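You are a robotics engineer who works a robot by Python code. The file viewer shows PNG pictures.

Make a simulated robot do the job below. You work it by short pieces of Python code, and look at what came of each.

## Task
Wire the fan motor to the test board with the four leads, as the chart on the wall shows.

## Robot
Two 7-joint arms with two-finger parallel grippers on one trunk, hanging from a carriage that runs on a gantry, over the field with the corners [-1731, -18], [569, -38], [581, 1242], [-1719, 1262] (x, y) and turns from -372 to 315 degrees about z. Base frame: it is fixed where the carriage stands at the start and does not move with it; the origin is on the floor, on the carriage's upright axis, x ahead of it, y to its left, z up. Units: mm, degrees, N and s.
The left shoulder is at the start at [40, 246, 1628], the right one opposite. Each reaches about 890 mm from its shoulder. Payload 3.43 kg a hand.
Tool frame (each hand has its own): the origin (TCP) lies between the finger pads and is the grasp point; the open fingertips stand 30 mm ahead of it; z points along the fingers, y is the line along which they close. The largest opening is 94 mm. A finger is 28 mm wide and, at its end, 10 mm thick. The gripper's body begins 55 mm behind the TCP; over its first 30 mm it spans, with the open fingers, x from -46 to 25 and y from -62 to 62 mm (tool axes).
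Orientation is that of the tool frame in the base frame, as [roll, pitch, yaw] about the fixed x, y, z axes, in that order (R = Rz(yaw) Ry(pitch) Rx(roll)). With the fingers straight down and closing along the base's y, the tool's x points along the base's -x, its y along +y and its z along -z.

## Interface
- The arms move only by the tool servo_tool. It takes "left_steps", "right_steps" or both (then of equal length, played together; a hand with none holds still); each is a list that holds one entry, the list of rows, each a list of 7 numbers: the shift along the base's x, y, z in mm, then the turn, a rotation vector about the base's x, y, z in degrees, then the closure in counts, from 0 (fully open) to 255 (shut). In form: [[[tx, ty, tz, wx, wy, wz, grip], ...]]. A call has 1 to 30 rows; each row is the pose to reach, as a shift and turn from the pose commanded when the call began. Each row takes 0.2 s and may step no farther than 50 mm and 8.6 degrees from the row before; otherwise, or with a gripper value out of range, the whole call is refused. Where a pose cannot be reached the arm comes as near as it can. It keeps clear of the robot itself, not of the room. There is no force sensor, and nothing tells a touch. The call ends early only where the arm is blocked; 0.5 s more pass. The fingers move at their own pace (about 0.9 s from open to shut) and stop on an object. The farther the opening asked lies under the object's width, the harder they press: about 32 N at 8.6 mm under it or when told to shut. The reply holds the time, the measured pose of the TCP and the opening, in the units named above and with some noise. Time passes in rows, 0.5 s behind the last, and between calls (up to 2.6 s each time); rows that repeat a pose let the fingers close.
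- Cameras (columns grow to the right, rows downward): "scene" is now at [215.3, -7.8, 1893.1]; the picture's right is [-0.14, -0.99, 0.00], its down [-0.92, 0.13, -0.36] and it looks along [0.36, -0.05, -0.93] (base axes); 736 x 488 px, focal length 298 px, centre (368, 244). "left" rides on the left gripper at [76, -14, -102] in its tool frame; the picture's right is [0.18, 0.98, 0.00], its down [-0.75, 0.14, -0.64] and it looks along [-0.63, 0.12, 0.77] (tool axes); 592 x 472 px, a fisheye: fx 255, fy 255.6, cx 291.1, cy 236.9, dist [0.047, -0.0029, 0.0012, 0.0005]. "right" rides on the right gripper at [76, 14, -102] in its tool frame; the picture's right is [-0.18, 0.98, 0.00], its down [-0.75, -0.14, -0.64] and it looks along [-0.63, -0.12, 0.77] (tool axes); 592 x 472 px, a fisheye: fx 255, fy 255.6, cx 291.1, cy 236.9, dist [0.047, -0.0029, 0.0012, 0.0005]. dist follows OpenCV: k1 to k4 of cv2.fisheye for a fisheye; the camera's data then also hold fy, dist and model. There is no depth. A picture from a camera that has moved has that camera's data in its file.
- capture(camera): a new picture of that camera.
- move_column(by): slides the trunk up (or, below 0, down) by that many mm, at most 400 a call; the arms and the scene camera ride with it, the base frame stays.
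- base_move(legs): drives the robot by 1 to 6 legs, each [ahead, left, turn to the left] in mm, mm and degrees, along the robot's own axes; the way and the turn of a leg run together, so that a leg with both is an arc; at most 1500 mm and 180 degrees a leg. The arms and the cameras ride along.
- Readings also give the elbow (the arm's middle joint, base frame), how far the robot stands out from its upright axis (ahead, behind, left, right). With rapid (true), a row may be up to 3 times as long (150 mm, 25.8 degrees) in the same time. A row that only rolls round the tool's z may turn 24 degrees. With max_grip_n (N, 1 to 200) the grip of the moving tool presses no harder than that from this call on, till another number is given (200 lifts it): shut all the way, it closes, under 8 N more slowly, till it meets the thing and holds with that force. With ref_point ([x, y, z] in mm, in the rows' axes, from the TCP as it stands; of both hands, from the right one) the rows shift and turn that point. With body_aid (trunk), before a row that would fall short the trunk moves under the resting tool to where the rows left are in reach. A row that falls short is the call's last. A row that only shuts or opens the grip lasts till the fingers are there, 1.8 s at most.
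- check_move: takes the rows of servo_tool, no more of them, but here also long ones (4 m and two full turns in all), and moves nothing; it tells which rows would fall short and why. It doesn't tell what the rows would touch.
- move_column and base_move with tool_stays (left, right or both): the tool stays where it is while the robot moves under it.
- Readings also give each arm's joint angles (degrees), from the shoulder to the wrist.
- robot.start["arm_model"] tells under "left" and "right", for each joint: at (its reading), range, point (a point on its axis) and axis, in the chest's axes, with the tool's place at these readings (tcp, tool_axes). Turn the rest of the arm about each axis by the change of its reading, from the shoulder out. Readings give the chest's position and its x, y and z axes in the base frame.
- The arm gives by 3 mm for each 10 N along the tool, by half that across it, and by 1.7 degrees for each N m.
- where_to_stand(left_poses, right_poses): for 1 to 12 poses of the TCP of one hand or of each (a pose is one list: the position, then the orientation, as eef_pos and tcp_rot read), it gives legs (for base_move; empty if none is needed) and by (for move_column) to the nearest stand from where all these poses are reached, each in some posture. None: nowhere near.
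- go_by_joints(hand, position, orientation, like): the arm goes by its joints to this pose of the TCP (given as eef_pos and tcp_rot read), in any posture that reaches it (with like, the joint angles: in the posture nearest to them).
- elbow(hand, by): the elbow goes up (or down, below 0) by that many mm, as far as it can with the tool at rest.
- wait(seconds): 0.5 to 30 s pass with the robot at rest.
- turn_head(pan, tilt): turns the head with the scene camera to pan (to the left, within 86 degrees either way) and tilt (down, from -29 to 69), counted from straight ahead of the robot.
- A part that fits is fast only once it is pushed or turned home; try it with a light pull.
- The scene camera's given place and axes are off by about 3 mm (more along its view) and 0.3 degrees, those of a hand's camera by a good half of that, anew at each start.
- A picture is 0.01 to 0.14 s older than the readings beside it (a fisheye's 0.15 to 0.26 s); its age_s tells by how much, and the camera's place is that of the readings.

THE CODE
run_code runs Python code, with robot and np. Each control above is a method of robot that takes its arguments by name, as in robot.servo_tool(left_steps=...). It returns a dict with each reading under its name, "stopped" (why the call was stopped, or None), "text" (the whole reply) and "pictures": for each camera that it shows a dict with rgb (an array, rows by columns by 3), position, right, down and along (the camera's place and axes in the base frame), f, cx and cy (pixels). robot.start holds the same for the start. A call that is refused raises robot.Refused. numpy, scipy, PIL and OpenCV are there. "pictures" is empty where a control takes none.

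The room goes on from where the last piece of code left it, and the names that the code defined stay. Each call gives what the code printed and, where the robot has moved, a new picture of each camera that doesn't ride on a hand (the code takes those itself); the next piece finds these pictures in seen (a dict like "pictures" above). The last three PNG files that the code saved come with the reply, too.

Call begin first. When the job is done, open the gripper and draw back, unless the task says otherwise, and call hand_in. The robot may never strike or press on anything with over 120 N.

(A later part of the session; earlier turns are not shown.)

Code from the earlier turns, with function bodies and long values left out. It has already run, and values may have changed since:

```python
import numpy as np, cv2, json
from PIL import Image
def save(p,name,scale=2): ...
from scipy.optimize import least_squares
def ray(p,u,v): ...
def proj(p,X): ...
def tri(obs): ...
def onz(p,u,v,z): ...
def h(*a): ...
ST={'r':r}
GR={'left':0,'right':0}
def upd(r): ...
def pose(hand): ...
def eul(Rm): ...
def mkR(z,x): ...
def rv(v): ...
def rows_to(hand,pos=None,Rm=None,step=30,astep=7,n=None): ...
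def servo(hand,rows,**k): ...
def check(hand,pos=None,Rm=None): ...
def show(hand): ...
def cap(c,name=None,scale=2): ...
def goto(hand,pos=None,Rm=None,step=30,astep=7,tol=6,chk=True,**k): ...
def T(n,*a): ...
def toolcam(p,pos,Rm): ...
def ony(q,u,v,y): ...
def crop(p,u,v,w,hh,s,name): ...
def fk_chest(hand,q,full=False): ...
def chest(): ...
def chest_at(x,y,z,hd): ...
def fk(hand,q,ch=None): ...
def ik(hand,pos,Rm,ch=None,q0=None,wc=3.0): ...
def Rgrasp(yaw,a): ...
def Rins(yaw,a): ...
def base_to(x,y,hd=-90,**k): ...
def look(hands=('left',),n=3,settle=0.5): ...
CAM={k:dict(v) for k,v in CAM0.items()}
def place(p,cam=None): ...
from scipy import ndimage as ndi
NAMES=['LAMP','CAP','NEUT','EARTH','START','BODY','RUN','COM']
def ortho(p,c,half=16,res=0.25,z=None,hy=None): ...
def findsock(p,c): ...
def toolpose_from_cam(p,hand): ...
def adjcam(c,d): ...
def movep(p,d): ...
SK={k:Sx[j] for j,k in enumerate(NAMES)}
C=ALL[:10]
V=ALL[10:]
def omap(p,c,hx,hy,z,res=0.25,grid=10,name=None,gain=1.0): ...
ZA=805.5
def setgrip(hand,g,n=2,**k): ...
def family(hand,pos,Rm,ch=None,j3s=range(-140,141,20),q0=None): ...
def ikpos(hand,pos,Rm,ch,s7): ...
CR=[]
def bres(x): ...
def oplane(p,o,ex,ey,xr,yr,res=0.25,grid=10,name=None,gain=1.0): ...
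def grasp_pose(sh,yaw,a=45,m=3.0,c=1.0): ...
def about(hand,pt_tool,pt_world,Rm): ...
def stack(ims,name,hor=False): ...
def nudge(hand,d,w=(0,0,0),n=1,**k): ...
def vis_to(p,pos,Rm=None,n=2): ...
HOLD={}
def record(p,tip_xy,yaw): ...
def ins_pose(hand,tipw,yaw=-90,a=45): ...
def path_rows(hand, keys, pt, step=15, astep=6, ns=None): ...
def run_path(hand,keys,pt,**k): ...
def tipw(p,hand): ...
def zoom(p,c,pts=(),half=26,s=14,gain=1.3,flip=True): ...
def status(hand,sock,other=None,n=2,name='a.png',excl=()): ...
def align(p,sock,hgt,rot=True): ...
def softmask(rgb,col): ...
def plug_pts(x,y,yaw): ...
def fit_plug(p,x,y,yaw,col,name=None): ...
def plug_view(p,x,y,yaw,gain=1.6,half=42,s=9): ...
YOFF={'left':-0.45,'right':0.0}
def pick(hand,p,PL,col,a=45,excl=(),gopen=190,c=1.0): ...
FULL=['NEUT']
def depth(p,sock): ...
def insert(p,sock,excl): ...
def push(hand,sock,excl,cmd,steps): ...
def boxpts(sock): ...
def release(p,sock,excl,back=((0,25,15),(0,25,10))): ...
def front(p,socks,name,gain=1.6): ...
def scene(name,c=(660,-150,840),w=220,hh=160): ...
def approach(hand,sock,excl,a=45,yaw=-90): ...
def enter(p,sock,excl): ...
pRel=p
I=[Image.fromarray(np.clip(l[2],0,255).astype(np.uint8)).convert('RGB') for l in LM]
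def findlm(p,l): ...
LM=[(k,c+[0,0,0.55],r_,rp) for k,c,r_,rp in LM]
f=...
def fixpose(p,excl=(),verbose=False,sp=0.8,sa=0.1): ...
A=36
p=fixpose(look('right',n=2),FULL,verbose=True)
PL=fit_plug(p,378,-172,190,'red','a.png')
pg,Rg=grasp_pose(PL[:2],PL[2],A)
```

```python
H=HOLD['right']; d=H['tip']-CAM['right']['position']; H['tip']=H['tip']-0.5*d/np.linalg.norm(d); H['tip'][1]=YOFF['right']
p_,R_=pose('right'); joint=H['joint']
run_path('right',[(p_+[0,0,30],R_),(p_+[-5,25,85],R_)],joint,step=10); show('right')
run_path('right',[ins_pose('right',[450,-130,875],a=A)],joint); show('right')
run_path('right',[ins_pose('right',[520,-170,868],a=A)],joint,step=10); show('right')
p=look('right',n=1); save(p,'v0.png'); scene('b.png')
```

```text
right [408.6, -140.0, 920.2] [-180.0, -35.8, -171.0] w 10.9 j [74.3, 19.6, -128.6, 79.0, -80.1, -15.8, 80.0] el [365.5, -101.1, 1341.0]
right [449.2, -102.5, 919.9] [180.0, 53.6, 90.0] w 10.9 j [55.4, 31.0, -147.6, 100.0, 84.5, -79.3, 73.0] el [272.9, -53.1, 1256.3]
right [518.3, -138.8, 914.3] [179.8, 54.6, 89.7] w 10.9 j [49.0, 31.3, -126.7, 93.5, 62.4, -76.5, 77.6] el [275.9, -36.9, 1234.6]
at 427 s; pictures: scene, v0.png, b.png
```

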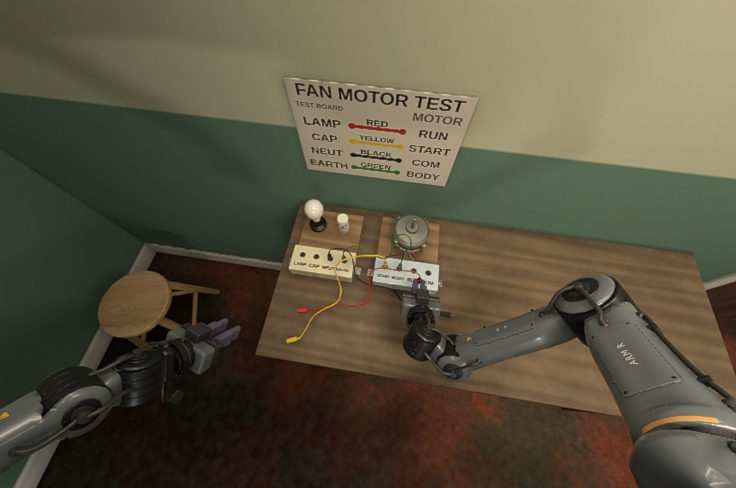

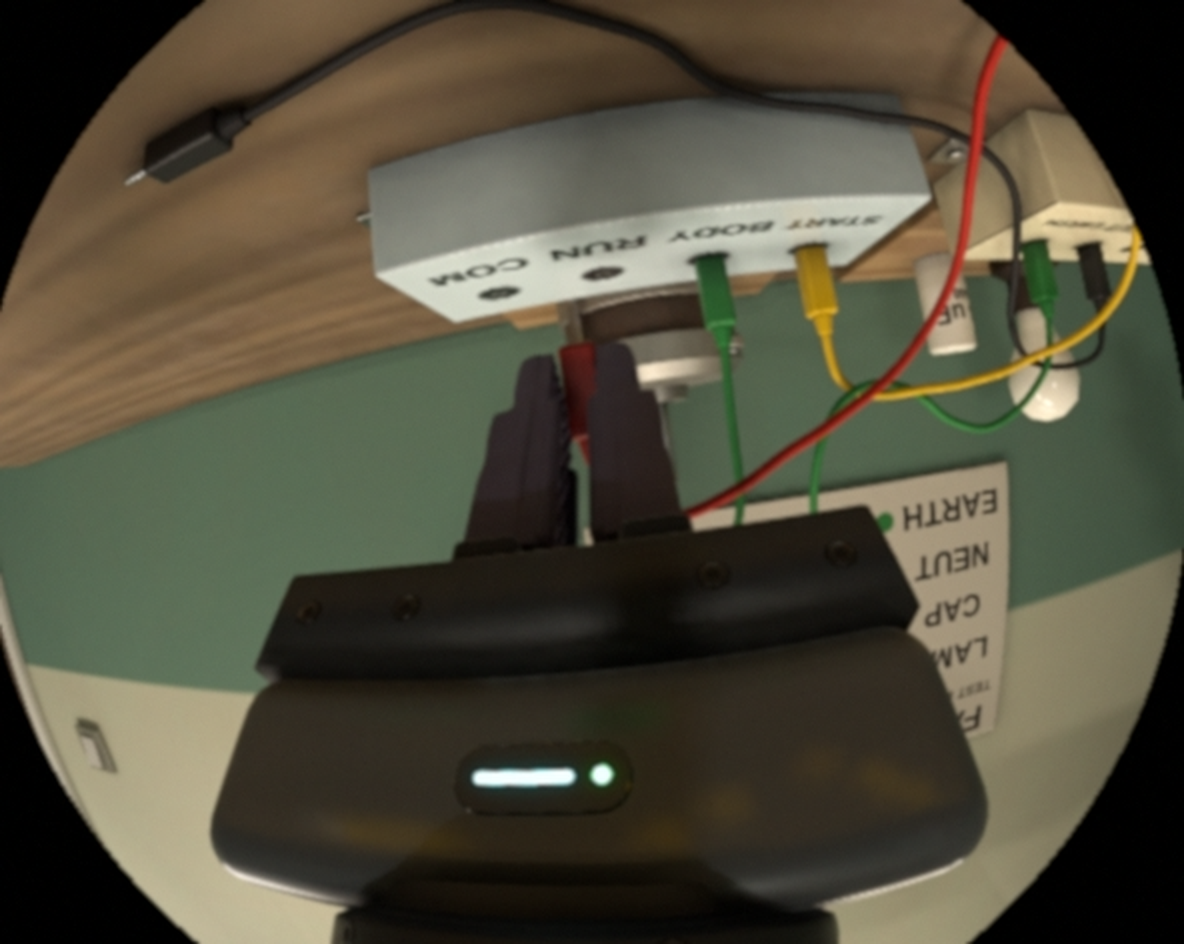

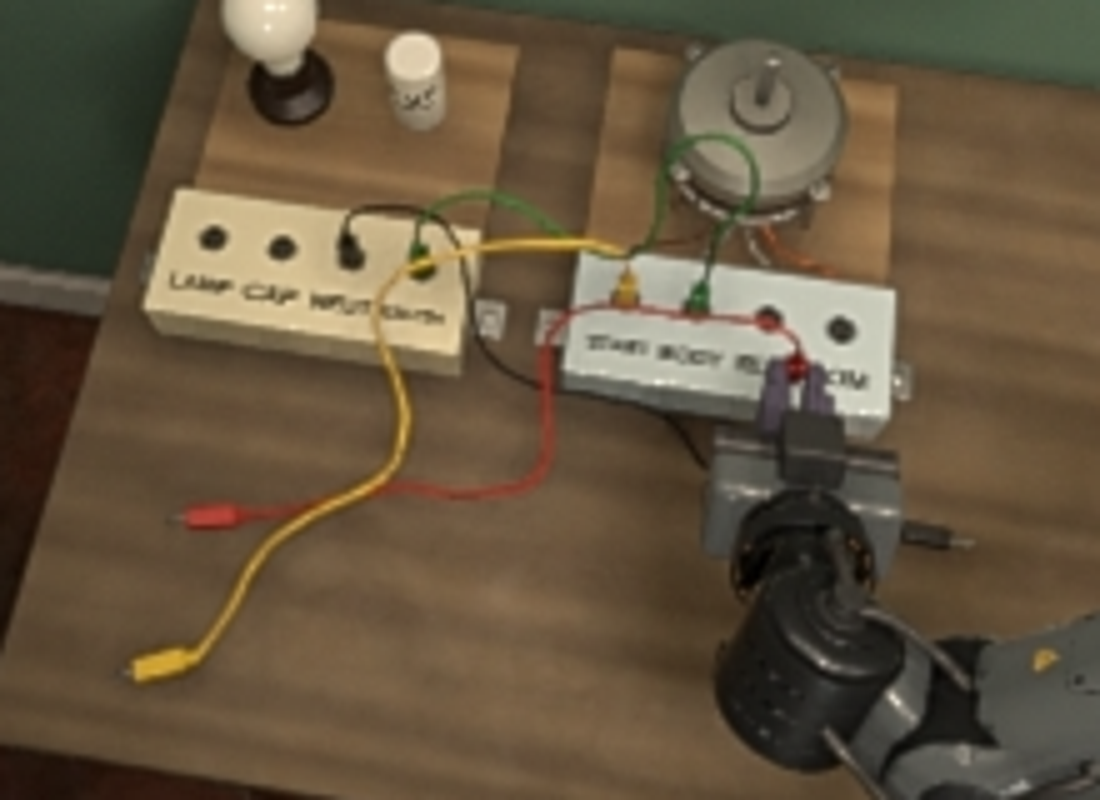

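```python
print(np.round(fk('right',ST['r']['right_joint angles'])[2][3:]))
p=approach('right','RUN',FULL,a=A); save(p,'v0.png')
```

```text
[[ 274.  -36. 1235.]
 [ 446.   41. 1022.]
 [ 520.   16. 1025.]
 [ 520.  -29.  993.]]
right [531.2, -189.4, 900.6] [-179.8, 54.2, 90.4] w 10.9 j [42.0, 33.9, -108.7, 86.8, 43.3, -67.6, 82.1] el [256.6, -17.6, 1219.2]
fix ['COM', 'body', 'run', 'com'] [ 0.22  0.7  -1.4  -0.01 -0.03 -0.03] chi 3.9
tip-socket [1.23 0.63 9.16] axis tilt deg [-0.09 -0.01] w 10.9
fix ['COM', 'body', 'run', 'com'] [ 0.99  0.36 -0.55 -0.   -0.03 -0.04] chi 3.1
tip-socket [ 0.1 -0.7  2.5] axis tilt deg [-0.08 -0.  ] w 10.9
fix ['COM', 'body', 'run', 'com'] [ 0.69  0.76 -0.42  0.   -0.05 -0.01] chi 2.6
tip-socket [ 0.17 -0.65  3.43] axis tilt deg [-0.07  0.  ] w 10.8
at 434 s; pictures: scene, a.png, v0.png
```

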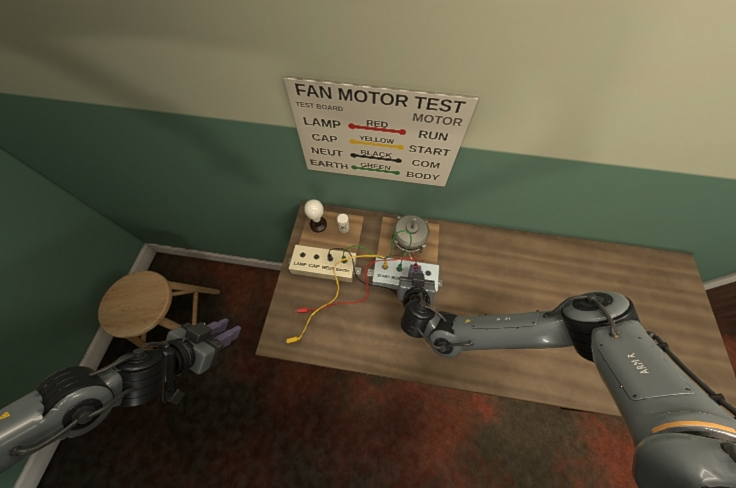

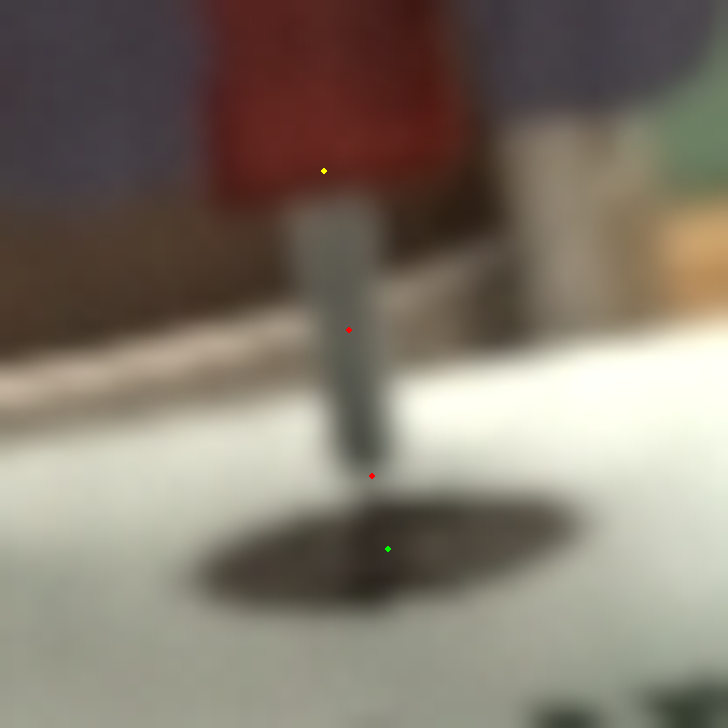

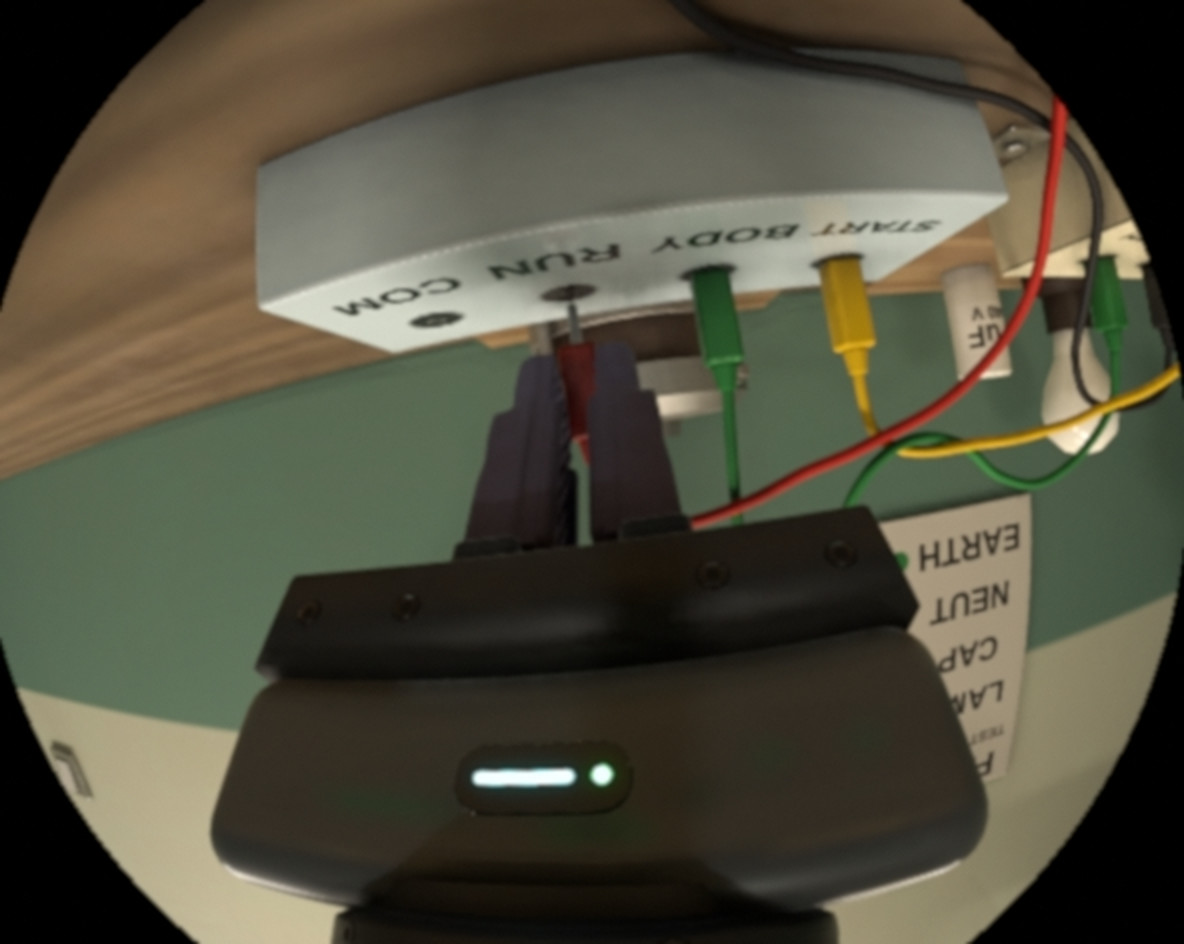

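```python
HOLD['right']['tip'][1]=-0.2
nudge('right',[-0.4,0.3,-2.0],n=2); p=status('right','RUN',excl=FULL,n=2)
if np.linalg.norm((tipw(p,'right')[0]-SK['RUN'])[:2])<0.8: p=enter(p,'RUN',FULL)
```

```text
fix ['COM', 'body', 'run', 'com'] [-0.11 -0.9  -0.24  0.   -0.04  0.01] chi 2.7
tip-socket [0.22 0.24 1.26] axis tilt deg [-0.08 -0.  ] w 10.8
fix ['COM', 'body', 'run', 'com'] [-0.28 -1.03  0.63 -0.07 -0.01 -0.05] chi 5.2
tip-socket [ 0.28  0.53 -3.03] axis tilt deg [-0.05  0.03] w 10.8
fix ['body', 'com'] [-1.13 -0.16 -0.77 -0.   -0.06 -0.02] chi 3.3
tip-socket [ 0.22  0.28 -7.01] axis tilt deg [-0.11 -0.  ] w 10.8
   commanded -8
fix ['COM'] [-0.36  0.25 -0.61  0.01 -0.   -0.01] chi 0.9
tip-socket [ 0.15  0.54 -8.85] axis tilt deg [ 0.06 -0.19] w 10.8
   commanded -12
fix ['COM'] [-0.37  0.04  0.55 -0.    0.01 -0.  ] chi 0.7
tip-socket [  0.2    0.73 -13.04] axis tilt deg [-0.07 -0.3 ] w 10.8
   commanded -15.5
fix ['COM'] [-0.24  0.18 -0.54  0.01 -0.   -0.  ] chi 0.6
tip-socket [  0.33   0.89 -13.64] axis tilt deg [ 0.   -0.29] w 10.8
   commanded -18.0
fix ['COM'] [-0.08  0.11 -0.47  0.   -0.   -0.  ] chi 0.4
tip-socket [  0.43   0.75 -13.66] axis tilt deg [ 0.06 -0.5 ] w 10.8
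   commanded -19.5
at 447 s; pictures: scene, c.png, a.png
```

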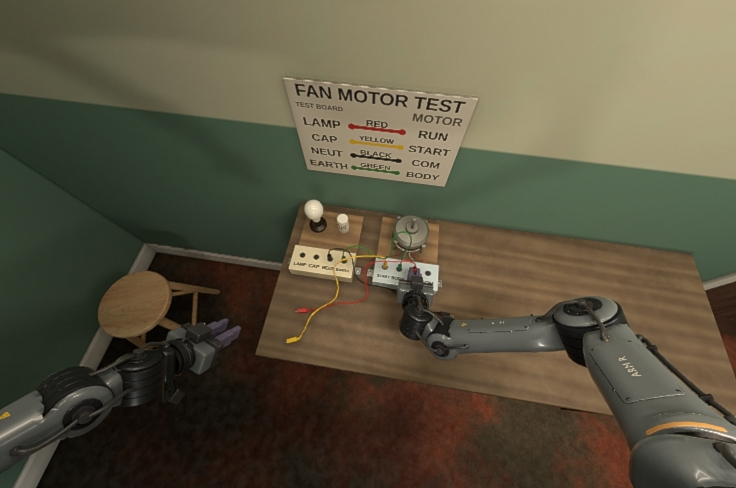

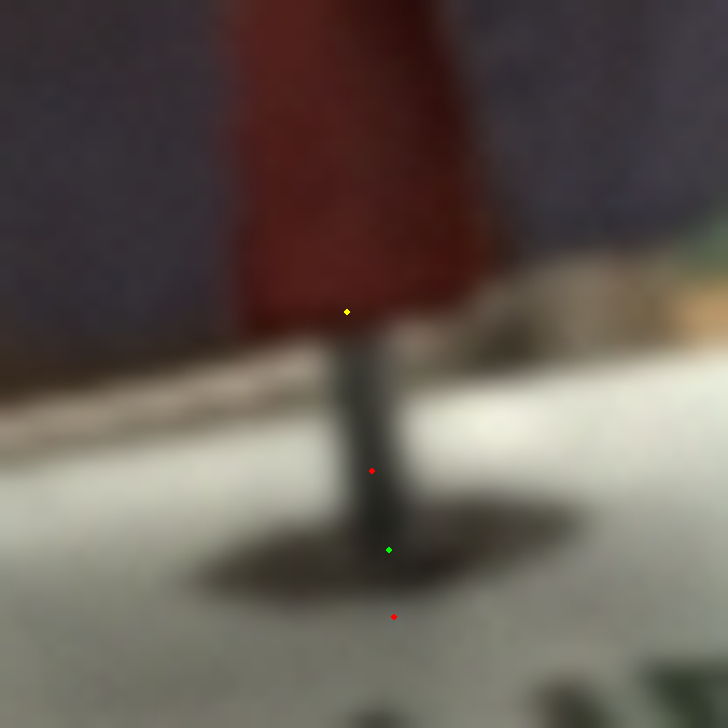

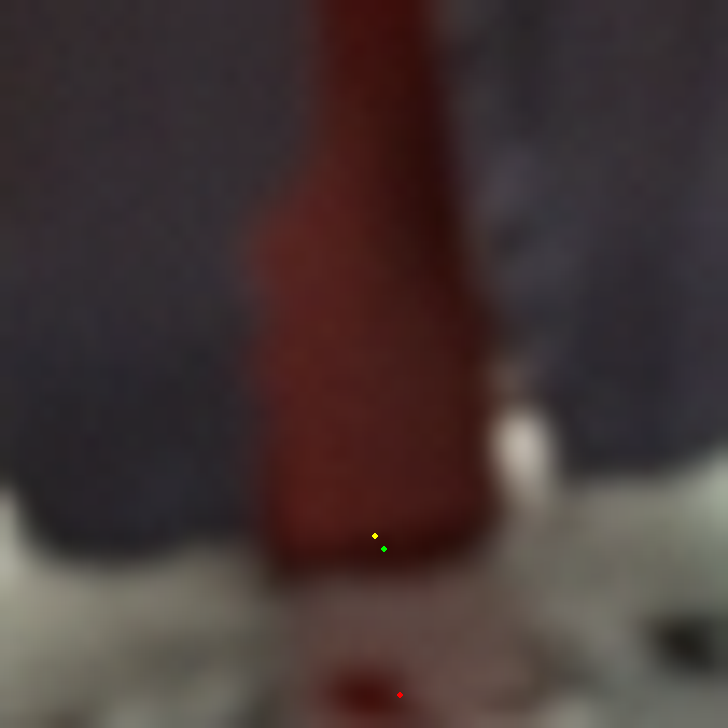

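```python
p=release(p,'RUN',FULL,back=((0,25,12),(0,35,22))); FULL.append('RUN')
front(p,['START','BODY','RUN'],'c.png',gain=1.5)
GR['right']=170
goto('right',[450,-80,950]); show('right')
A=40
pg,Rg=grasp_pose([407,-107],175,A); print(pg)
run_path('right',[(np.array([420,-100,930.]),Rg)],np.zeros(3)); show('right')
goto('right',pg+[0,0,25],Rg,step=12); show('right')
p=fixpose(look('right',n=2),FULL,verbose=True); omap(p,[415,-108],36,20,805.5,res=0.0625,grid=5,gain=1.6,name='a.png'); scene('b.png',(560,-150,840))
```

```text
fix ['COM'] [-0.21  0.18 -0.54  0.01 -0.   -0.  ] chi 0.6
tip-socket [  0.34   0.86 -13.64] axis tilt deg [-0.11  0.31] w 10.8
   pulled 1 mm: depth -13.64 was -13.66
right [530.9, -189.0, 877.0] [-179.9, 54.3, 90.2] w 25.8 j [39.9, 31.7, -108.2, 81.4, 41.6, -64.9, 84.9] el [265.4, -7.0, 1210.2]
fix ['COM', 'body', 'run', 'run', 'com', 'com'] [-0.22 -0.04 -0.29  0.05 -0.07 -0.02] chi 3.8
right [450.9, -80.7, 950.1] [-179.9, 54.1, 90.2] w 30.8 j [-24.3, 22.3, -36.0, 112.5, 54.7, -32.5, 11.4] el [204.8, 282.9, 1144.1]
[ 439.88 -109.88  832.98]
Traceback (most recent call last):
  File "code69", line 8, in <module>
    run_path('right',[(np.array([420,-100,930.]),Rg)],np.zeros(3)); show('right')
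    ~~~~~~~~^^^^^^^^^^^^^^^^^^^^^^^^^^^^^^^^^^^^^^^^^^^^^^^^^^^^^^
  File "code33", line 23, in run_path
    if 'every row' not in t: raise RuntimeError(t)
                             ^^^^^^^^^^^^^^^^^^^^^
RuntimeError: right hand would fall short: row 15, 16, 17, 18, 19, 20 (row 15: the arm would meet the robot's body; short by 2.0 mm and 6.0 degrees; another posture of the arm reaches the last pose; with body_aid the robot looks for a place from which the rows are in reach)
at 458 s; pictures: scene, a.png, c.png
```

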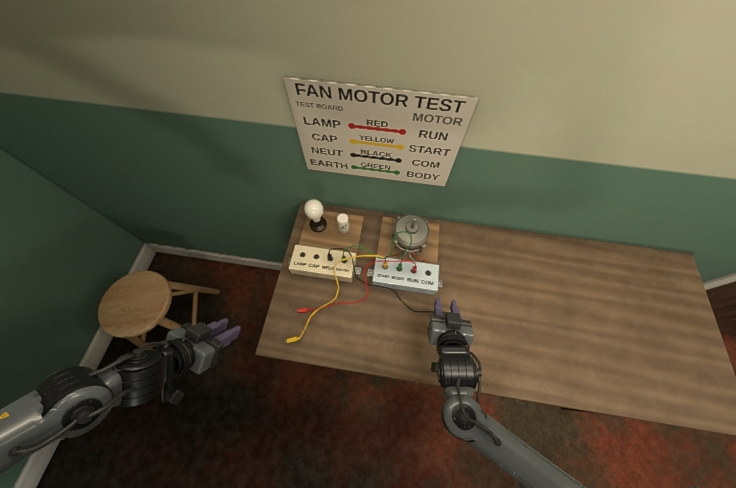

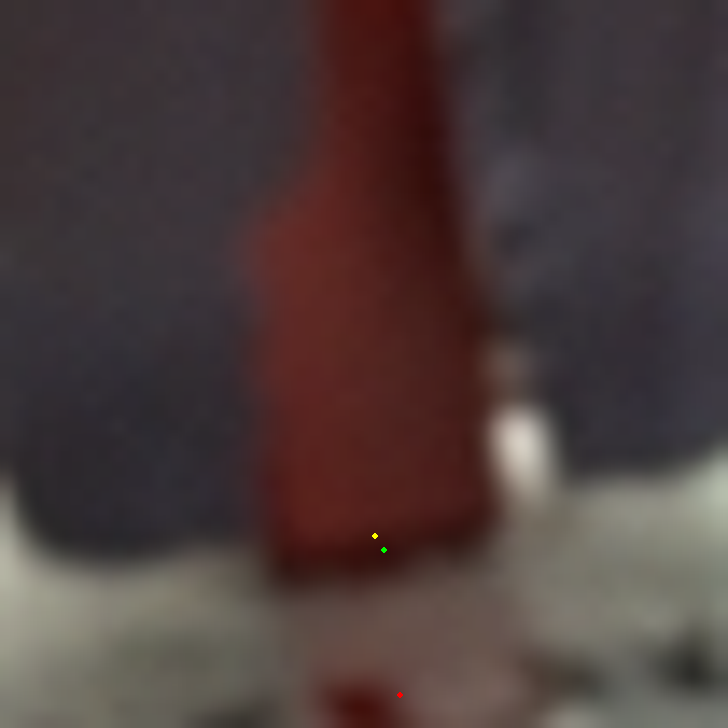

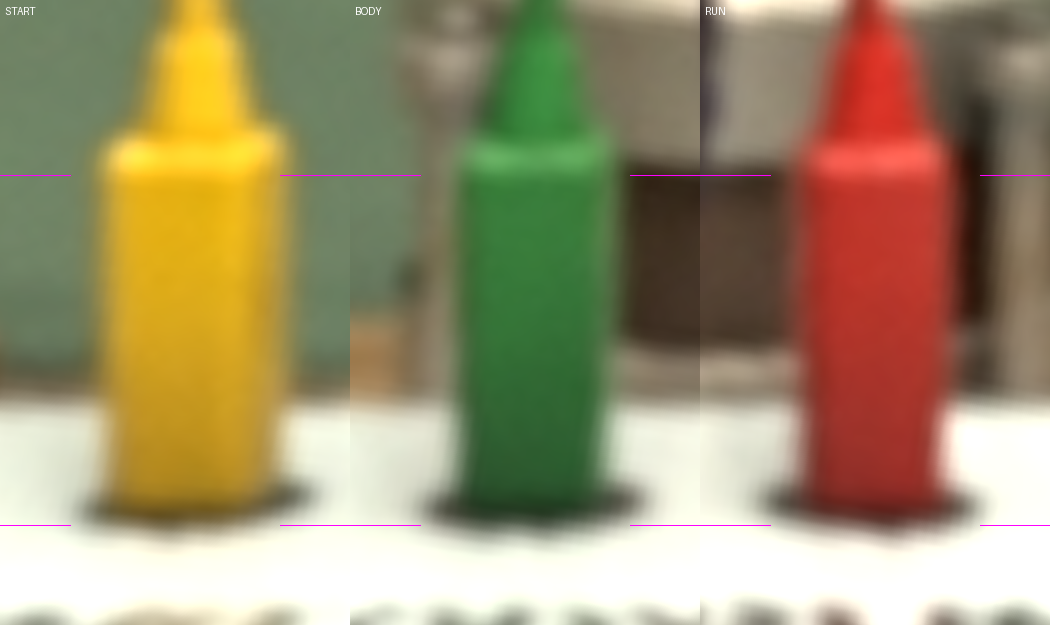

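```python
goto('right',[440,-80,960],Rins(-90,50)); show('right')
r=upd(robot.elbow(hand='right',by=170)); show('right')
run_path('right',[(np.array([420,-100,930.]),Rg)],np.zeros(3)); show('right')
goto('right',pg+[0,0,25],Rg,step=12); show('right')
p=fixpose(look('right',n=2),FULL,verbose=True); omap(p,[415,-108],36,20,805.5,res=0.0625,grid=5,gain=1.6,name='a.png'); save(p,'v0.png'); scene('b.png',(560,-150,840))
```

```text
right [439.8, -80.6, 960.4] [-179.6, 40.0, 90.6] w 30.8 j [-23.8, 24.0, -30.4, 119.5, 49.0, -53.5, 10.2] el [195.0, 273.2, 1147.8]
right [439.3, -79.0, 959.5] [-179.6, 40.0, 90.6] w 30.8 j [57.5, 53.7, -127.1, 120.6, 27.4, -75.8, 101.7] el [164.7, -33.8, 1316.3]
right [419.6, -101.2, 930.0] [-179.9, -40.0, 174.4] w 30.8 j [74.7, 14.3, -130.7, 77.4, -83.8, -3.6, 95.1] el [396.2, -99.5, 1342.0]
right [440.3, -110.3, 857.0] [-179.8, -40.0, 175.4] w 30.8 j [65.3, 4.3, -135.7, 55.7, -77.8, -0.2, 86.8] el [442.7, -64.2, 1286.6]
fix [] [0. 0. 0. 0. 0. 0.] chi 0.0
at 470 s; pictures: scene, a.png, v0.png, b.png
```

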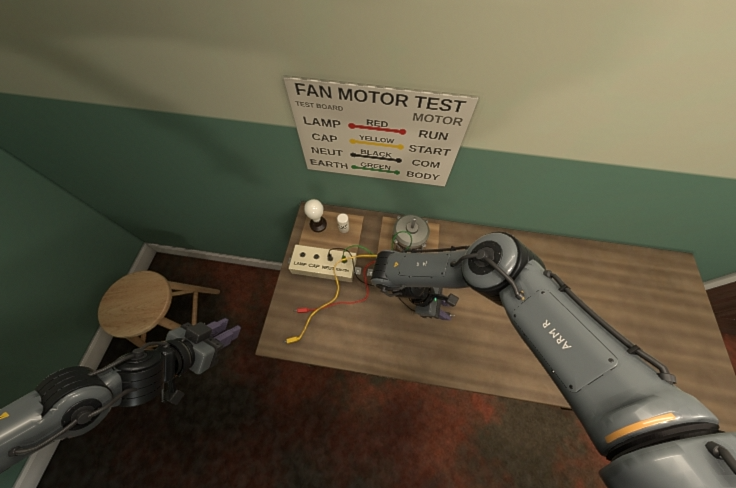

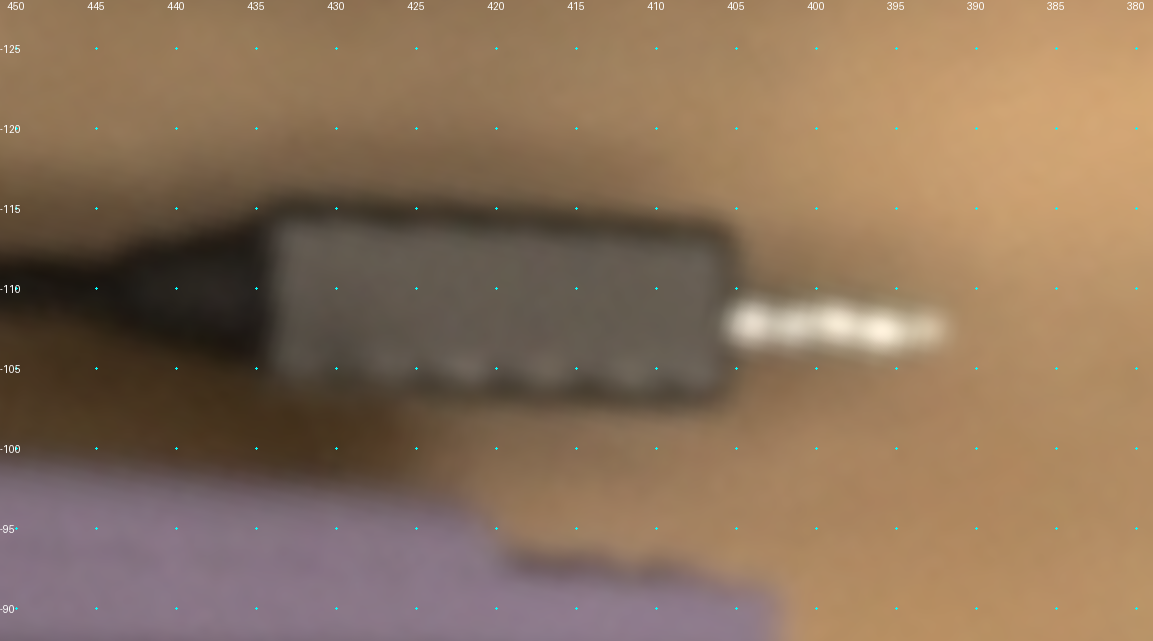

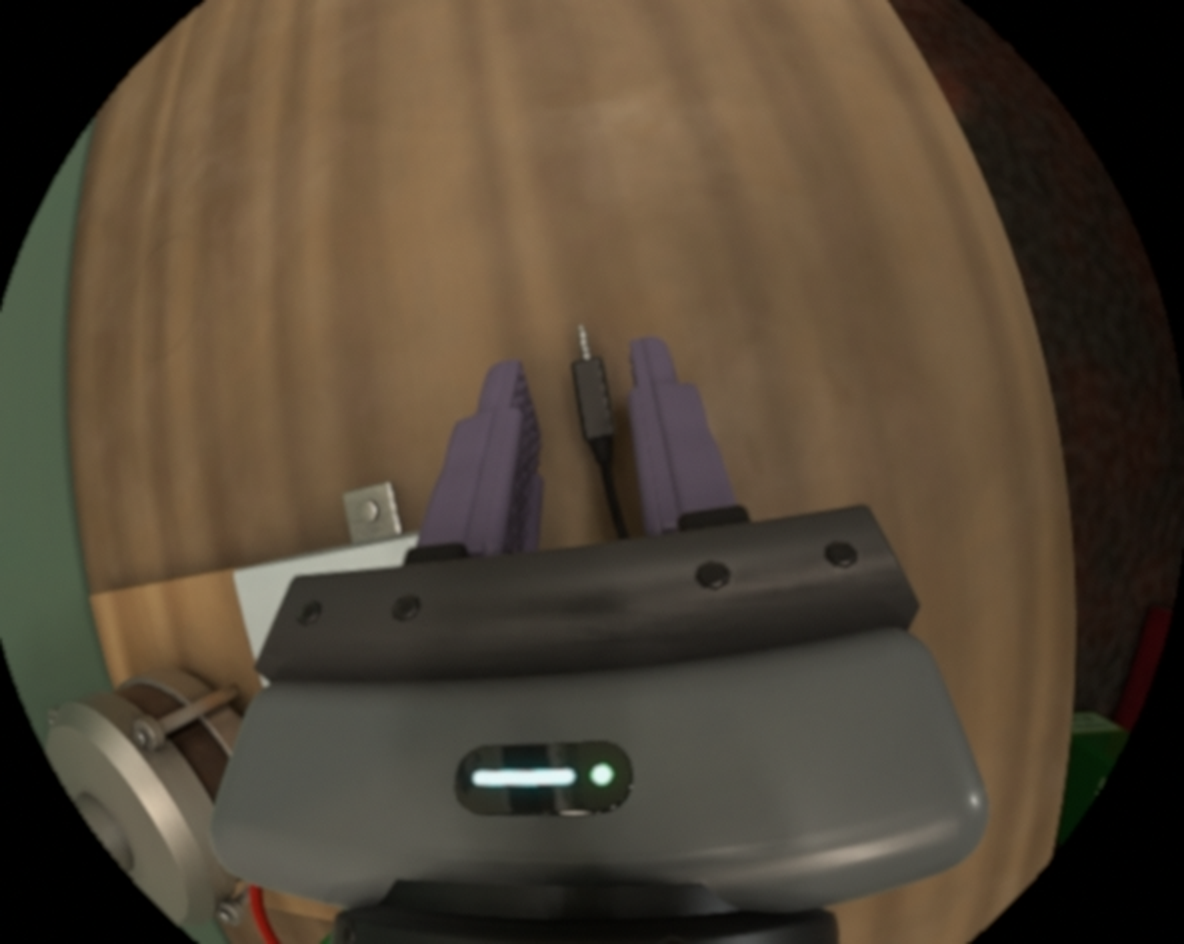

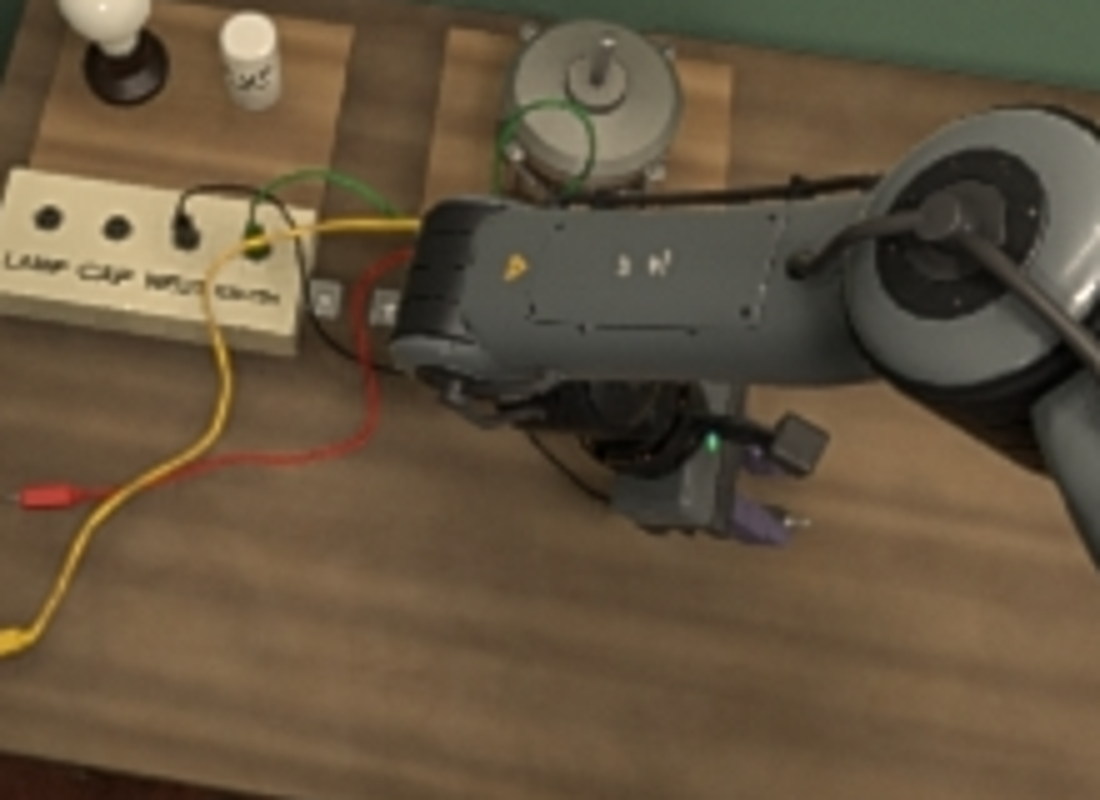

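```python
pick('right',p,(406.1,-108.2,176.8),'black',a=A,excl=FULL,c=1.6)
omap(HOLD['right']['ref'],[410,-108],26,14,805.5,res=0.05,grid=2,gain=1.6,name='b.png');
```

```text
err [0.14 0.64 3.12]
fix [] [0. 0. 0. 0. 0. 0.] chi 0.0
err [-0.06 -2.96  1.12]
right [439.0, -113.0, 834.8] [-180.0, -40.0, 176.6] w 11.0 j [61.5, 1.5, -137.6, 48.1, -75.7, 0.5, 83.2] el [457.6, -42.9, 1263.8]
moved by [0.  0.  0.1]
[17.56  2.79 52.85] [ 0.77 -0.    0.64]
at 478 s; pictures: scene, a.png, b.png
```

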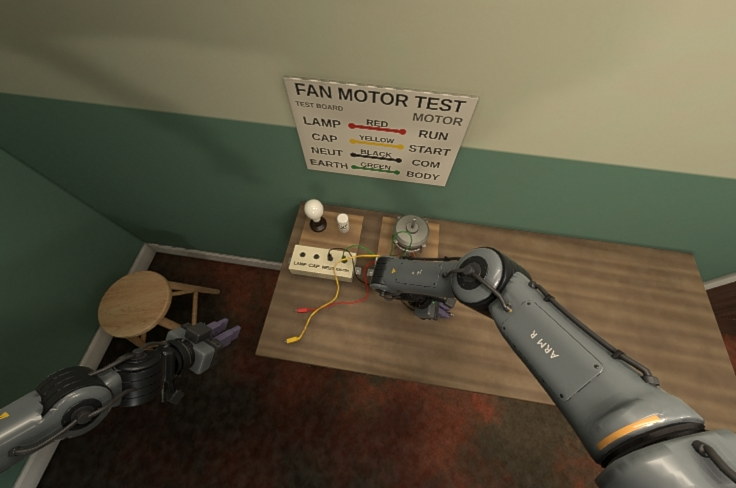

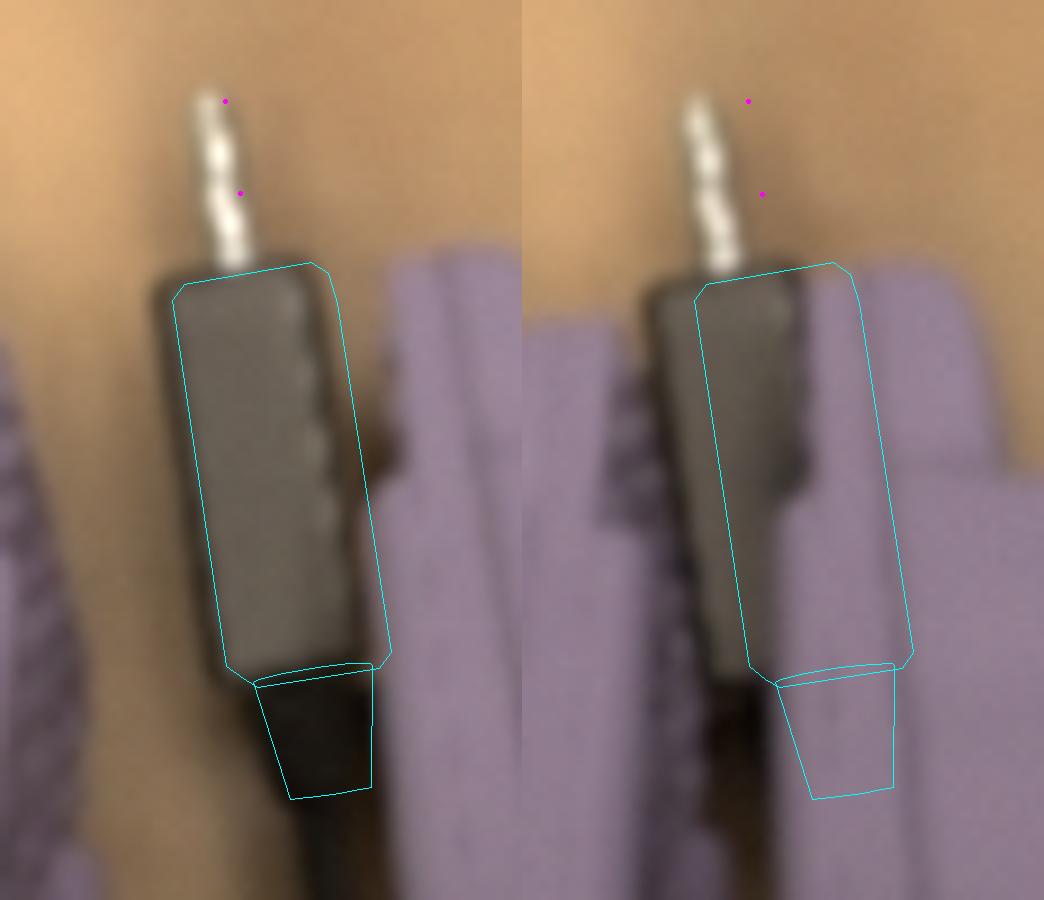

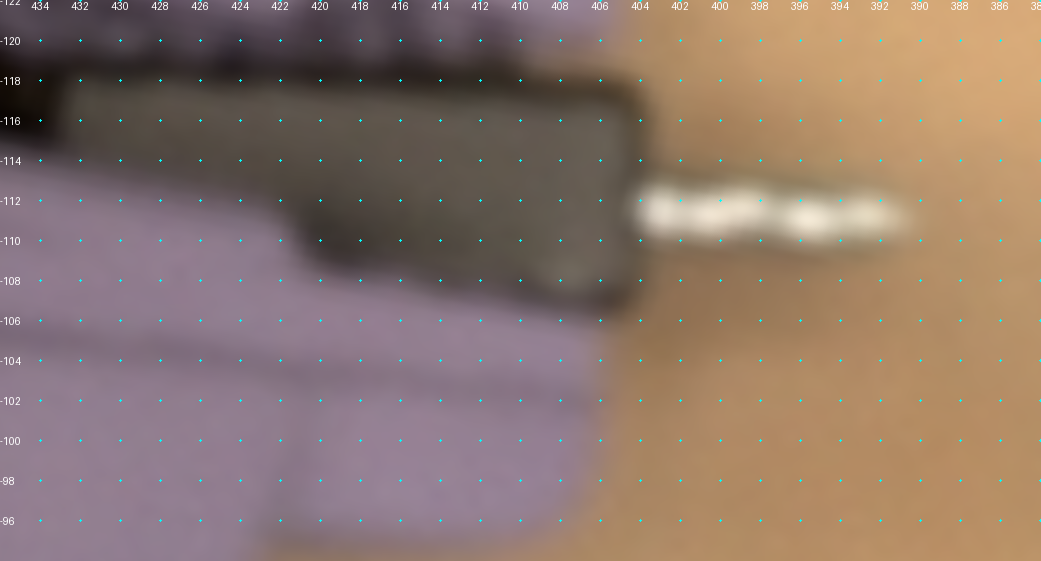

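```python
H=HOLD['right']; pD=H['ref']; pos,Rm=pD['tool']['right']; H['tip']=Rm.T@(np.array([390.6,-111.1,ZA])-pos); print(H['tip'])
d=H['tip']-CAM['right']['position']; H['tip']=H['tip']-0.2*d/np.linalg.norm(d); H['tip'][1]=-0.35; H['joint']=H['tip']-51*H['ax']
p_,R_=pose('right'); joint=H['joint']
run_path('right',[(p_+[0,0,30],R_),(p_+[3,10,75],R_)],joint,step=10); show('right')
run_path('right',[ins_pose('right',[480,-125,868],a=A)],joint); show('right')
run_path('right',[ins_pose('right',[485,-175,865],a=A)],joint,step=10); show('right')
p=look('right',n=1); save(p,'v0.png'); scene('b.png')
```

```text
[18.26 -0.97 53.57]
right [442.0, -99.3, 909.5] [-180.0, -40.0, 176.6] w 11.0 j [72.6, 8.9, -132.8, 71.5, -82.1, -2.2, 93.3] el [426.0, -89.1, 1326.0]
right [480.6, -96.5, 915.2] [-179.5, 50.3, 90.7] w 11.0 j [67.7, 31.2, -140.5, 107.1, -6.0, -83.4, 151.6] el [284.6, -86.9, 1313.9]
right [484.8, -145.9, 913.6] [179.9, 49.6, 89.5] w 11.0 j [67.9, 34.4, -135.8, 102.4, -4.8, -76.1, 145.7] el [272.5, -86.9, 1318.3]
at 487 s; pictures: scene, v0.png, b.png
```

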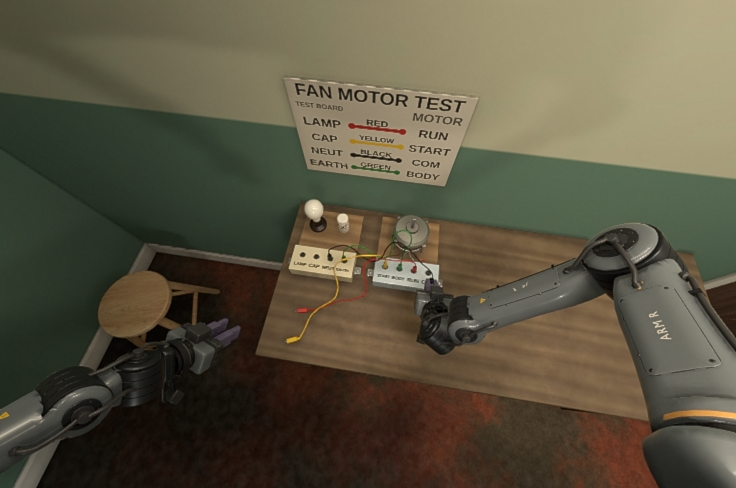

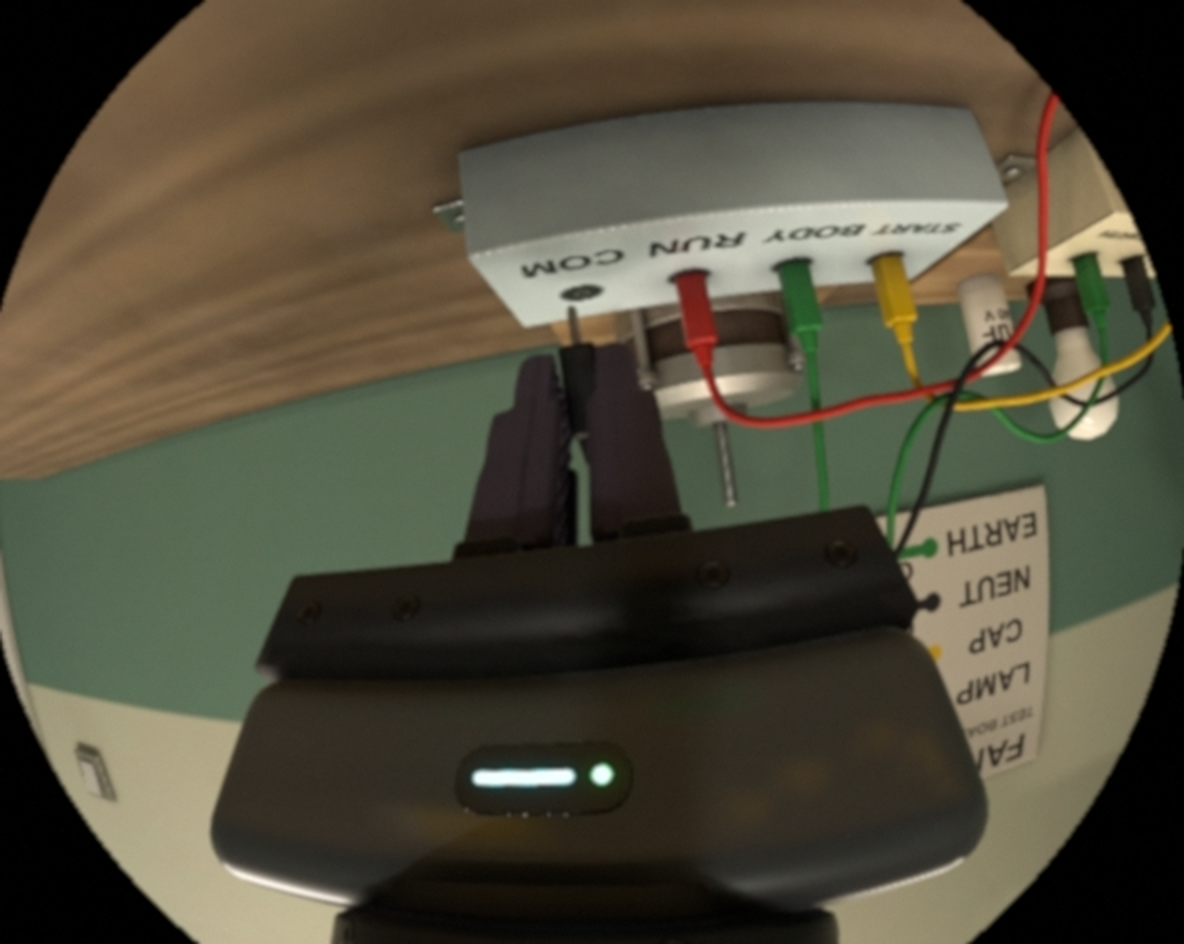

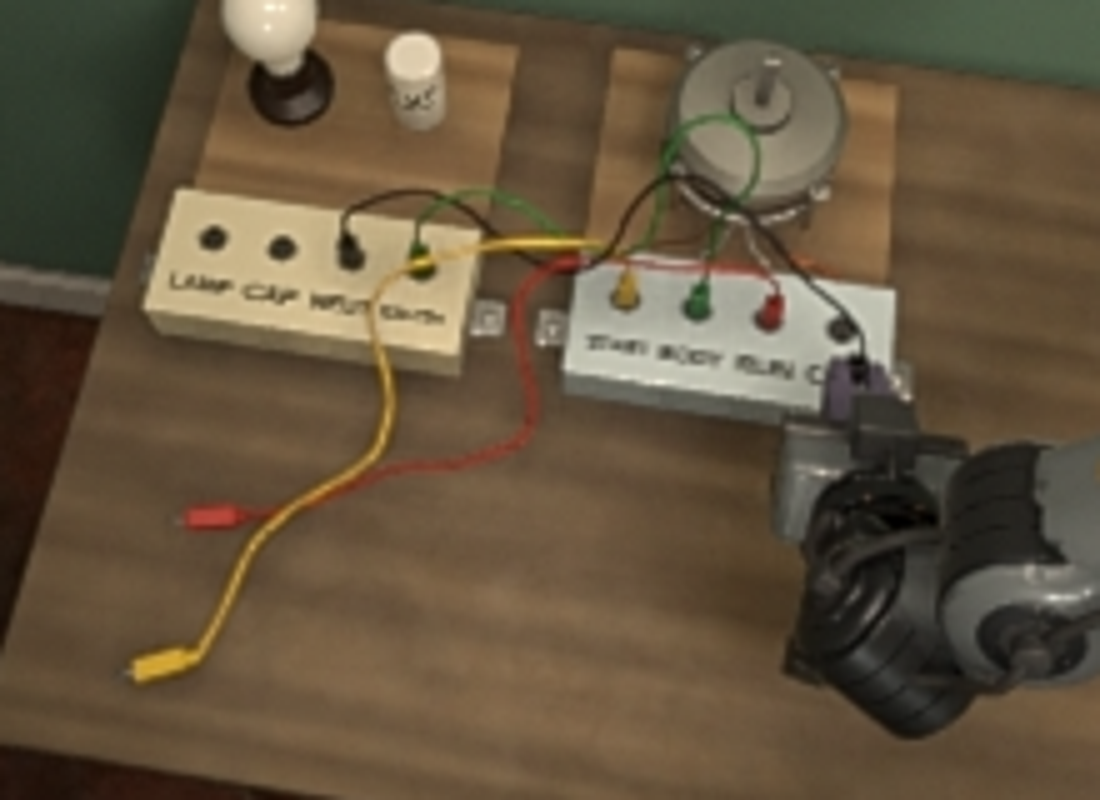

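```python
def status(hand,sock,other=None,n=2,name='a.png',excl=()):
    p0=look(hand,n=n,settle=0.5); t,_=tipw(p0,hand)
    ex=tuple(excl)+(() if t[2]-SK[sock][2]>4.5 else (sock,))
    p=fixpose(p0,excl=ex,verbose=True); t,ax=tipw(p,hand)
    print('tip-socket',t-SK[sock],'axis tilt deg',np.degrees(ax[:2]),'w',ST['r'][hand+'_grip_width'])
    pts=[(t,(255,0,0)),(t-7*ax,(255,0,0)),(t-14.5*ax,(255,255,0)),(SK[sock],(0,255,0))]
    zoom(p,SK[sock]+[0,0,9],pts).save(name); return p
run_path('right',[ins_pose('right',SK['COM']+[0,8,18],a=A),ins_pose('right',SK['COM']+[0,0,10],a=A)],joint,step=10); show('right')
p=status('right','COM',excl=FULL,n=2); align(p,'COM',6.5)
p=status('right','COM',excl=FULL,n=2)
```

```text
right [485.3, -189.3, 904.4] [179.9, 49.9, 90.0] w 11.0 j [66.7, 35.1, -133.2, 95.6, -1.2, -69.5, 139.6] el [269.4, -82.6, 1314.0]
fix ['COM', 'body', 'run', 'run', 'com', 'com'] [ 0.02  0.45 -1.4  -0.17 -0.02  0.05] chi 12.7
tip-socket [ 0.3  -0.1  10.46] axis tilt deg [ 0.05 -0.07] w 11.0
fix ['COM', 'body', 'run', 'run', 'com', 'com'] [ 0.54  0.06 -0.62 -0.14 -0.03  0.02] chi 7.4
tip-socket [ 0.36 -0.07  7.23] axis tilt deg [ 0.09 -0.04] w 11.0
at 492 s; pictures: scene, a.png
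```

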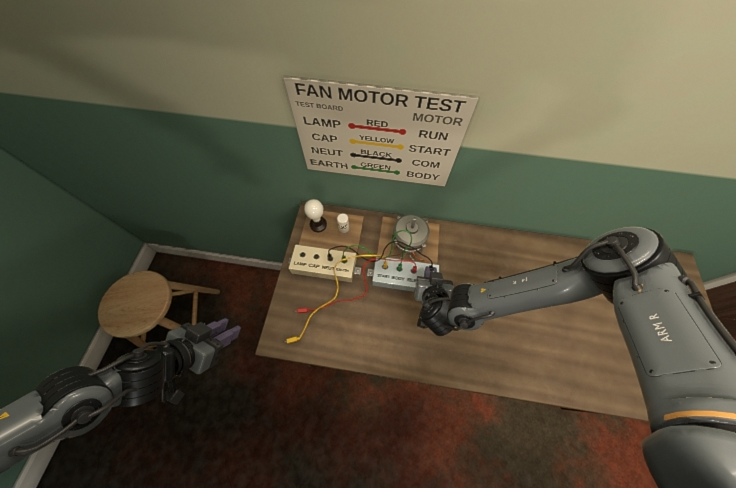

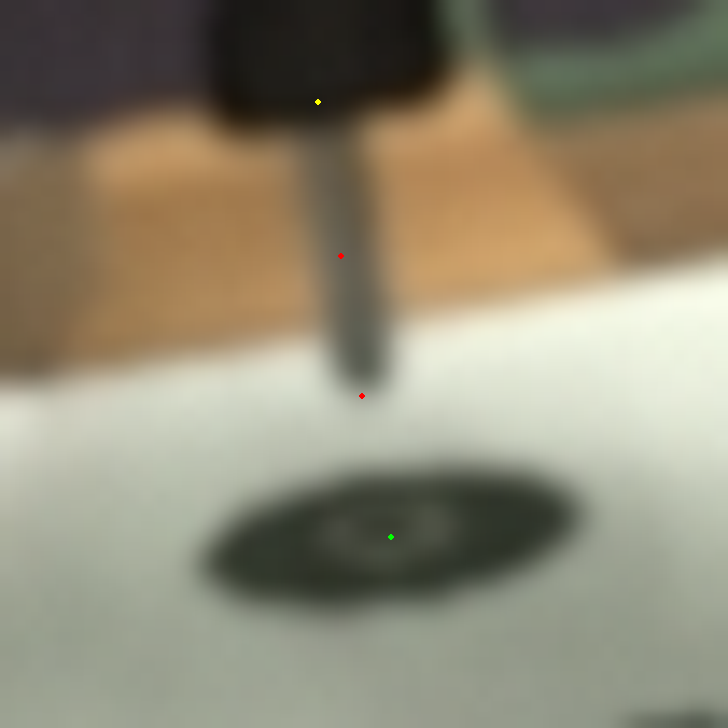

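```python
nudge('right',[-0.2,0,-5.2],n=2); p=status('right','COM',excl=FULL,n=2)
if np.linalg.norm((tipw(p,'right')[0]-SK['COM'])[:2])<0.85: p=enter(p,'COM',FULL)
```

```text
fix ['body', 'run', 'run', 'com', 'com'] [-1.03 -0.   -0.29 -0.   -0.1  -0.02] chi 4.8
tip-socket [0.12 0.18 1.34] axis tilt deg [0.1 0.1] w 10.9
fix ['body', 'run', 'run', 'com', 'com'] [ 0.33  1.13 -0.88  0.01 -0.07 -0.01] chi 6.1
tip-socket [ 0.21 -0.64 -3.8 ] axis tilt deg [ 0.2  -0.09] w 10.9
fix ['body', 'run', 'com'] [-0.15 -0.67 -0.21 -0.01 -0.04 -0.03] chi 1.3
tip-socket [ 0.18 -0.66 -7.53] axis tilt deg [ 0.3  -0.11] w 10.9
   commanded -8
fix ['run'] [-0.14 -0.23  0.64 -0.   -0.   -0.  ] chi 0.7
tip-socket [ 0.07 -0.57 -9.42] axis tilt deg [ 0.19 -0.4 ] w 10.9
   commanded -12
fix ['run'] [-0.99 -0.11 -0.08 -0.    0.01 -0.  ] chi 1.4
tip-socket [  0.12  -0.84 -13.25] axis tilt deg [ 0.18 -0.4 ] w 10.9
   commanded -15.5
fix ['run'] [-0.67  0.07 -0.55  0.    0.01  0.  ] chi 1.2
tip-socket [  0.18  -0.68 -14.07] axis tilt deg [ 0.25 -0.3 ] w 10.9
   commanded -18.0
fix ['run'] [-0.7   0.07 -0.59  0.    0.01  0.  ] chi 1.3
tip-socket [  0.16  -0.91 -14.  ] axis tilt deg [ 0.18 -0.7 ] w 10.9
   commanded -19.5
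at 505 s; pictures: scene, c.png, a.png
```

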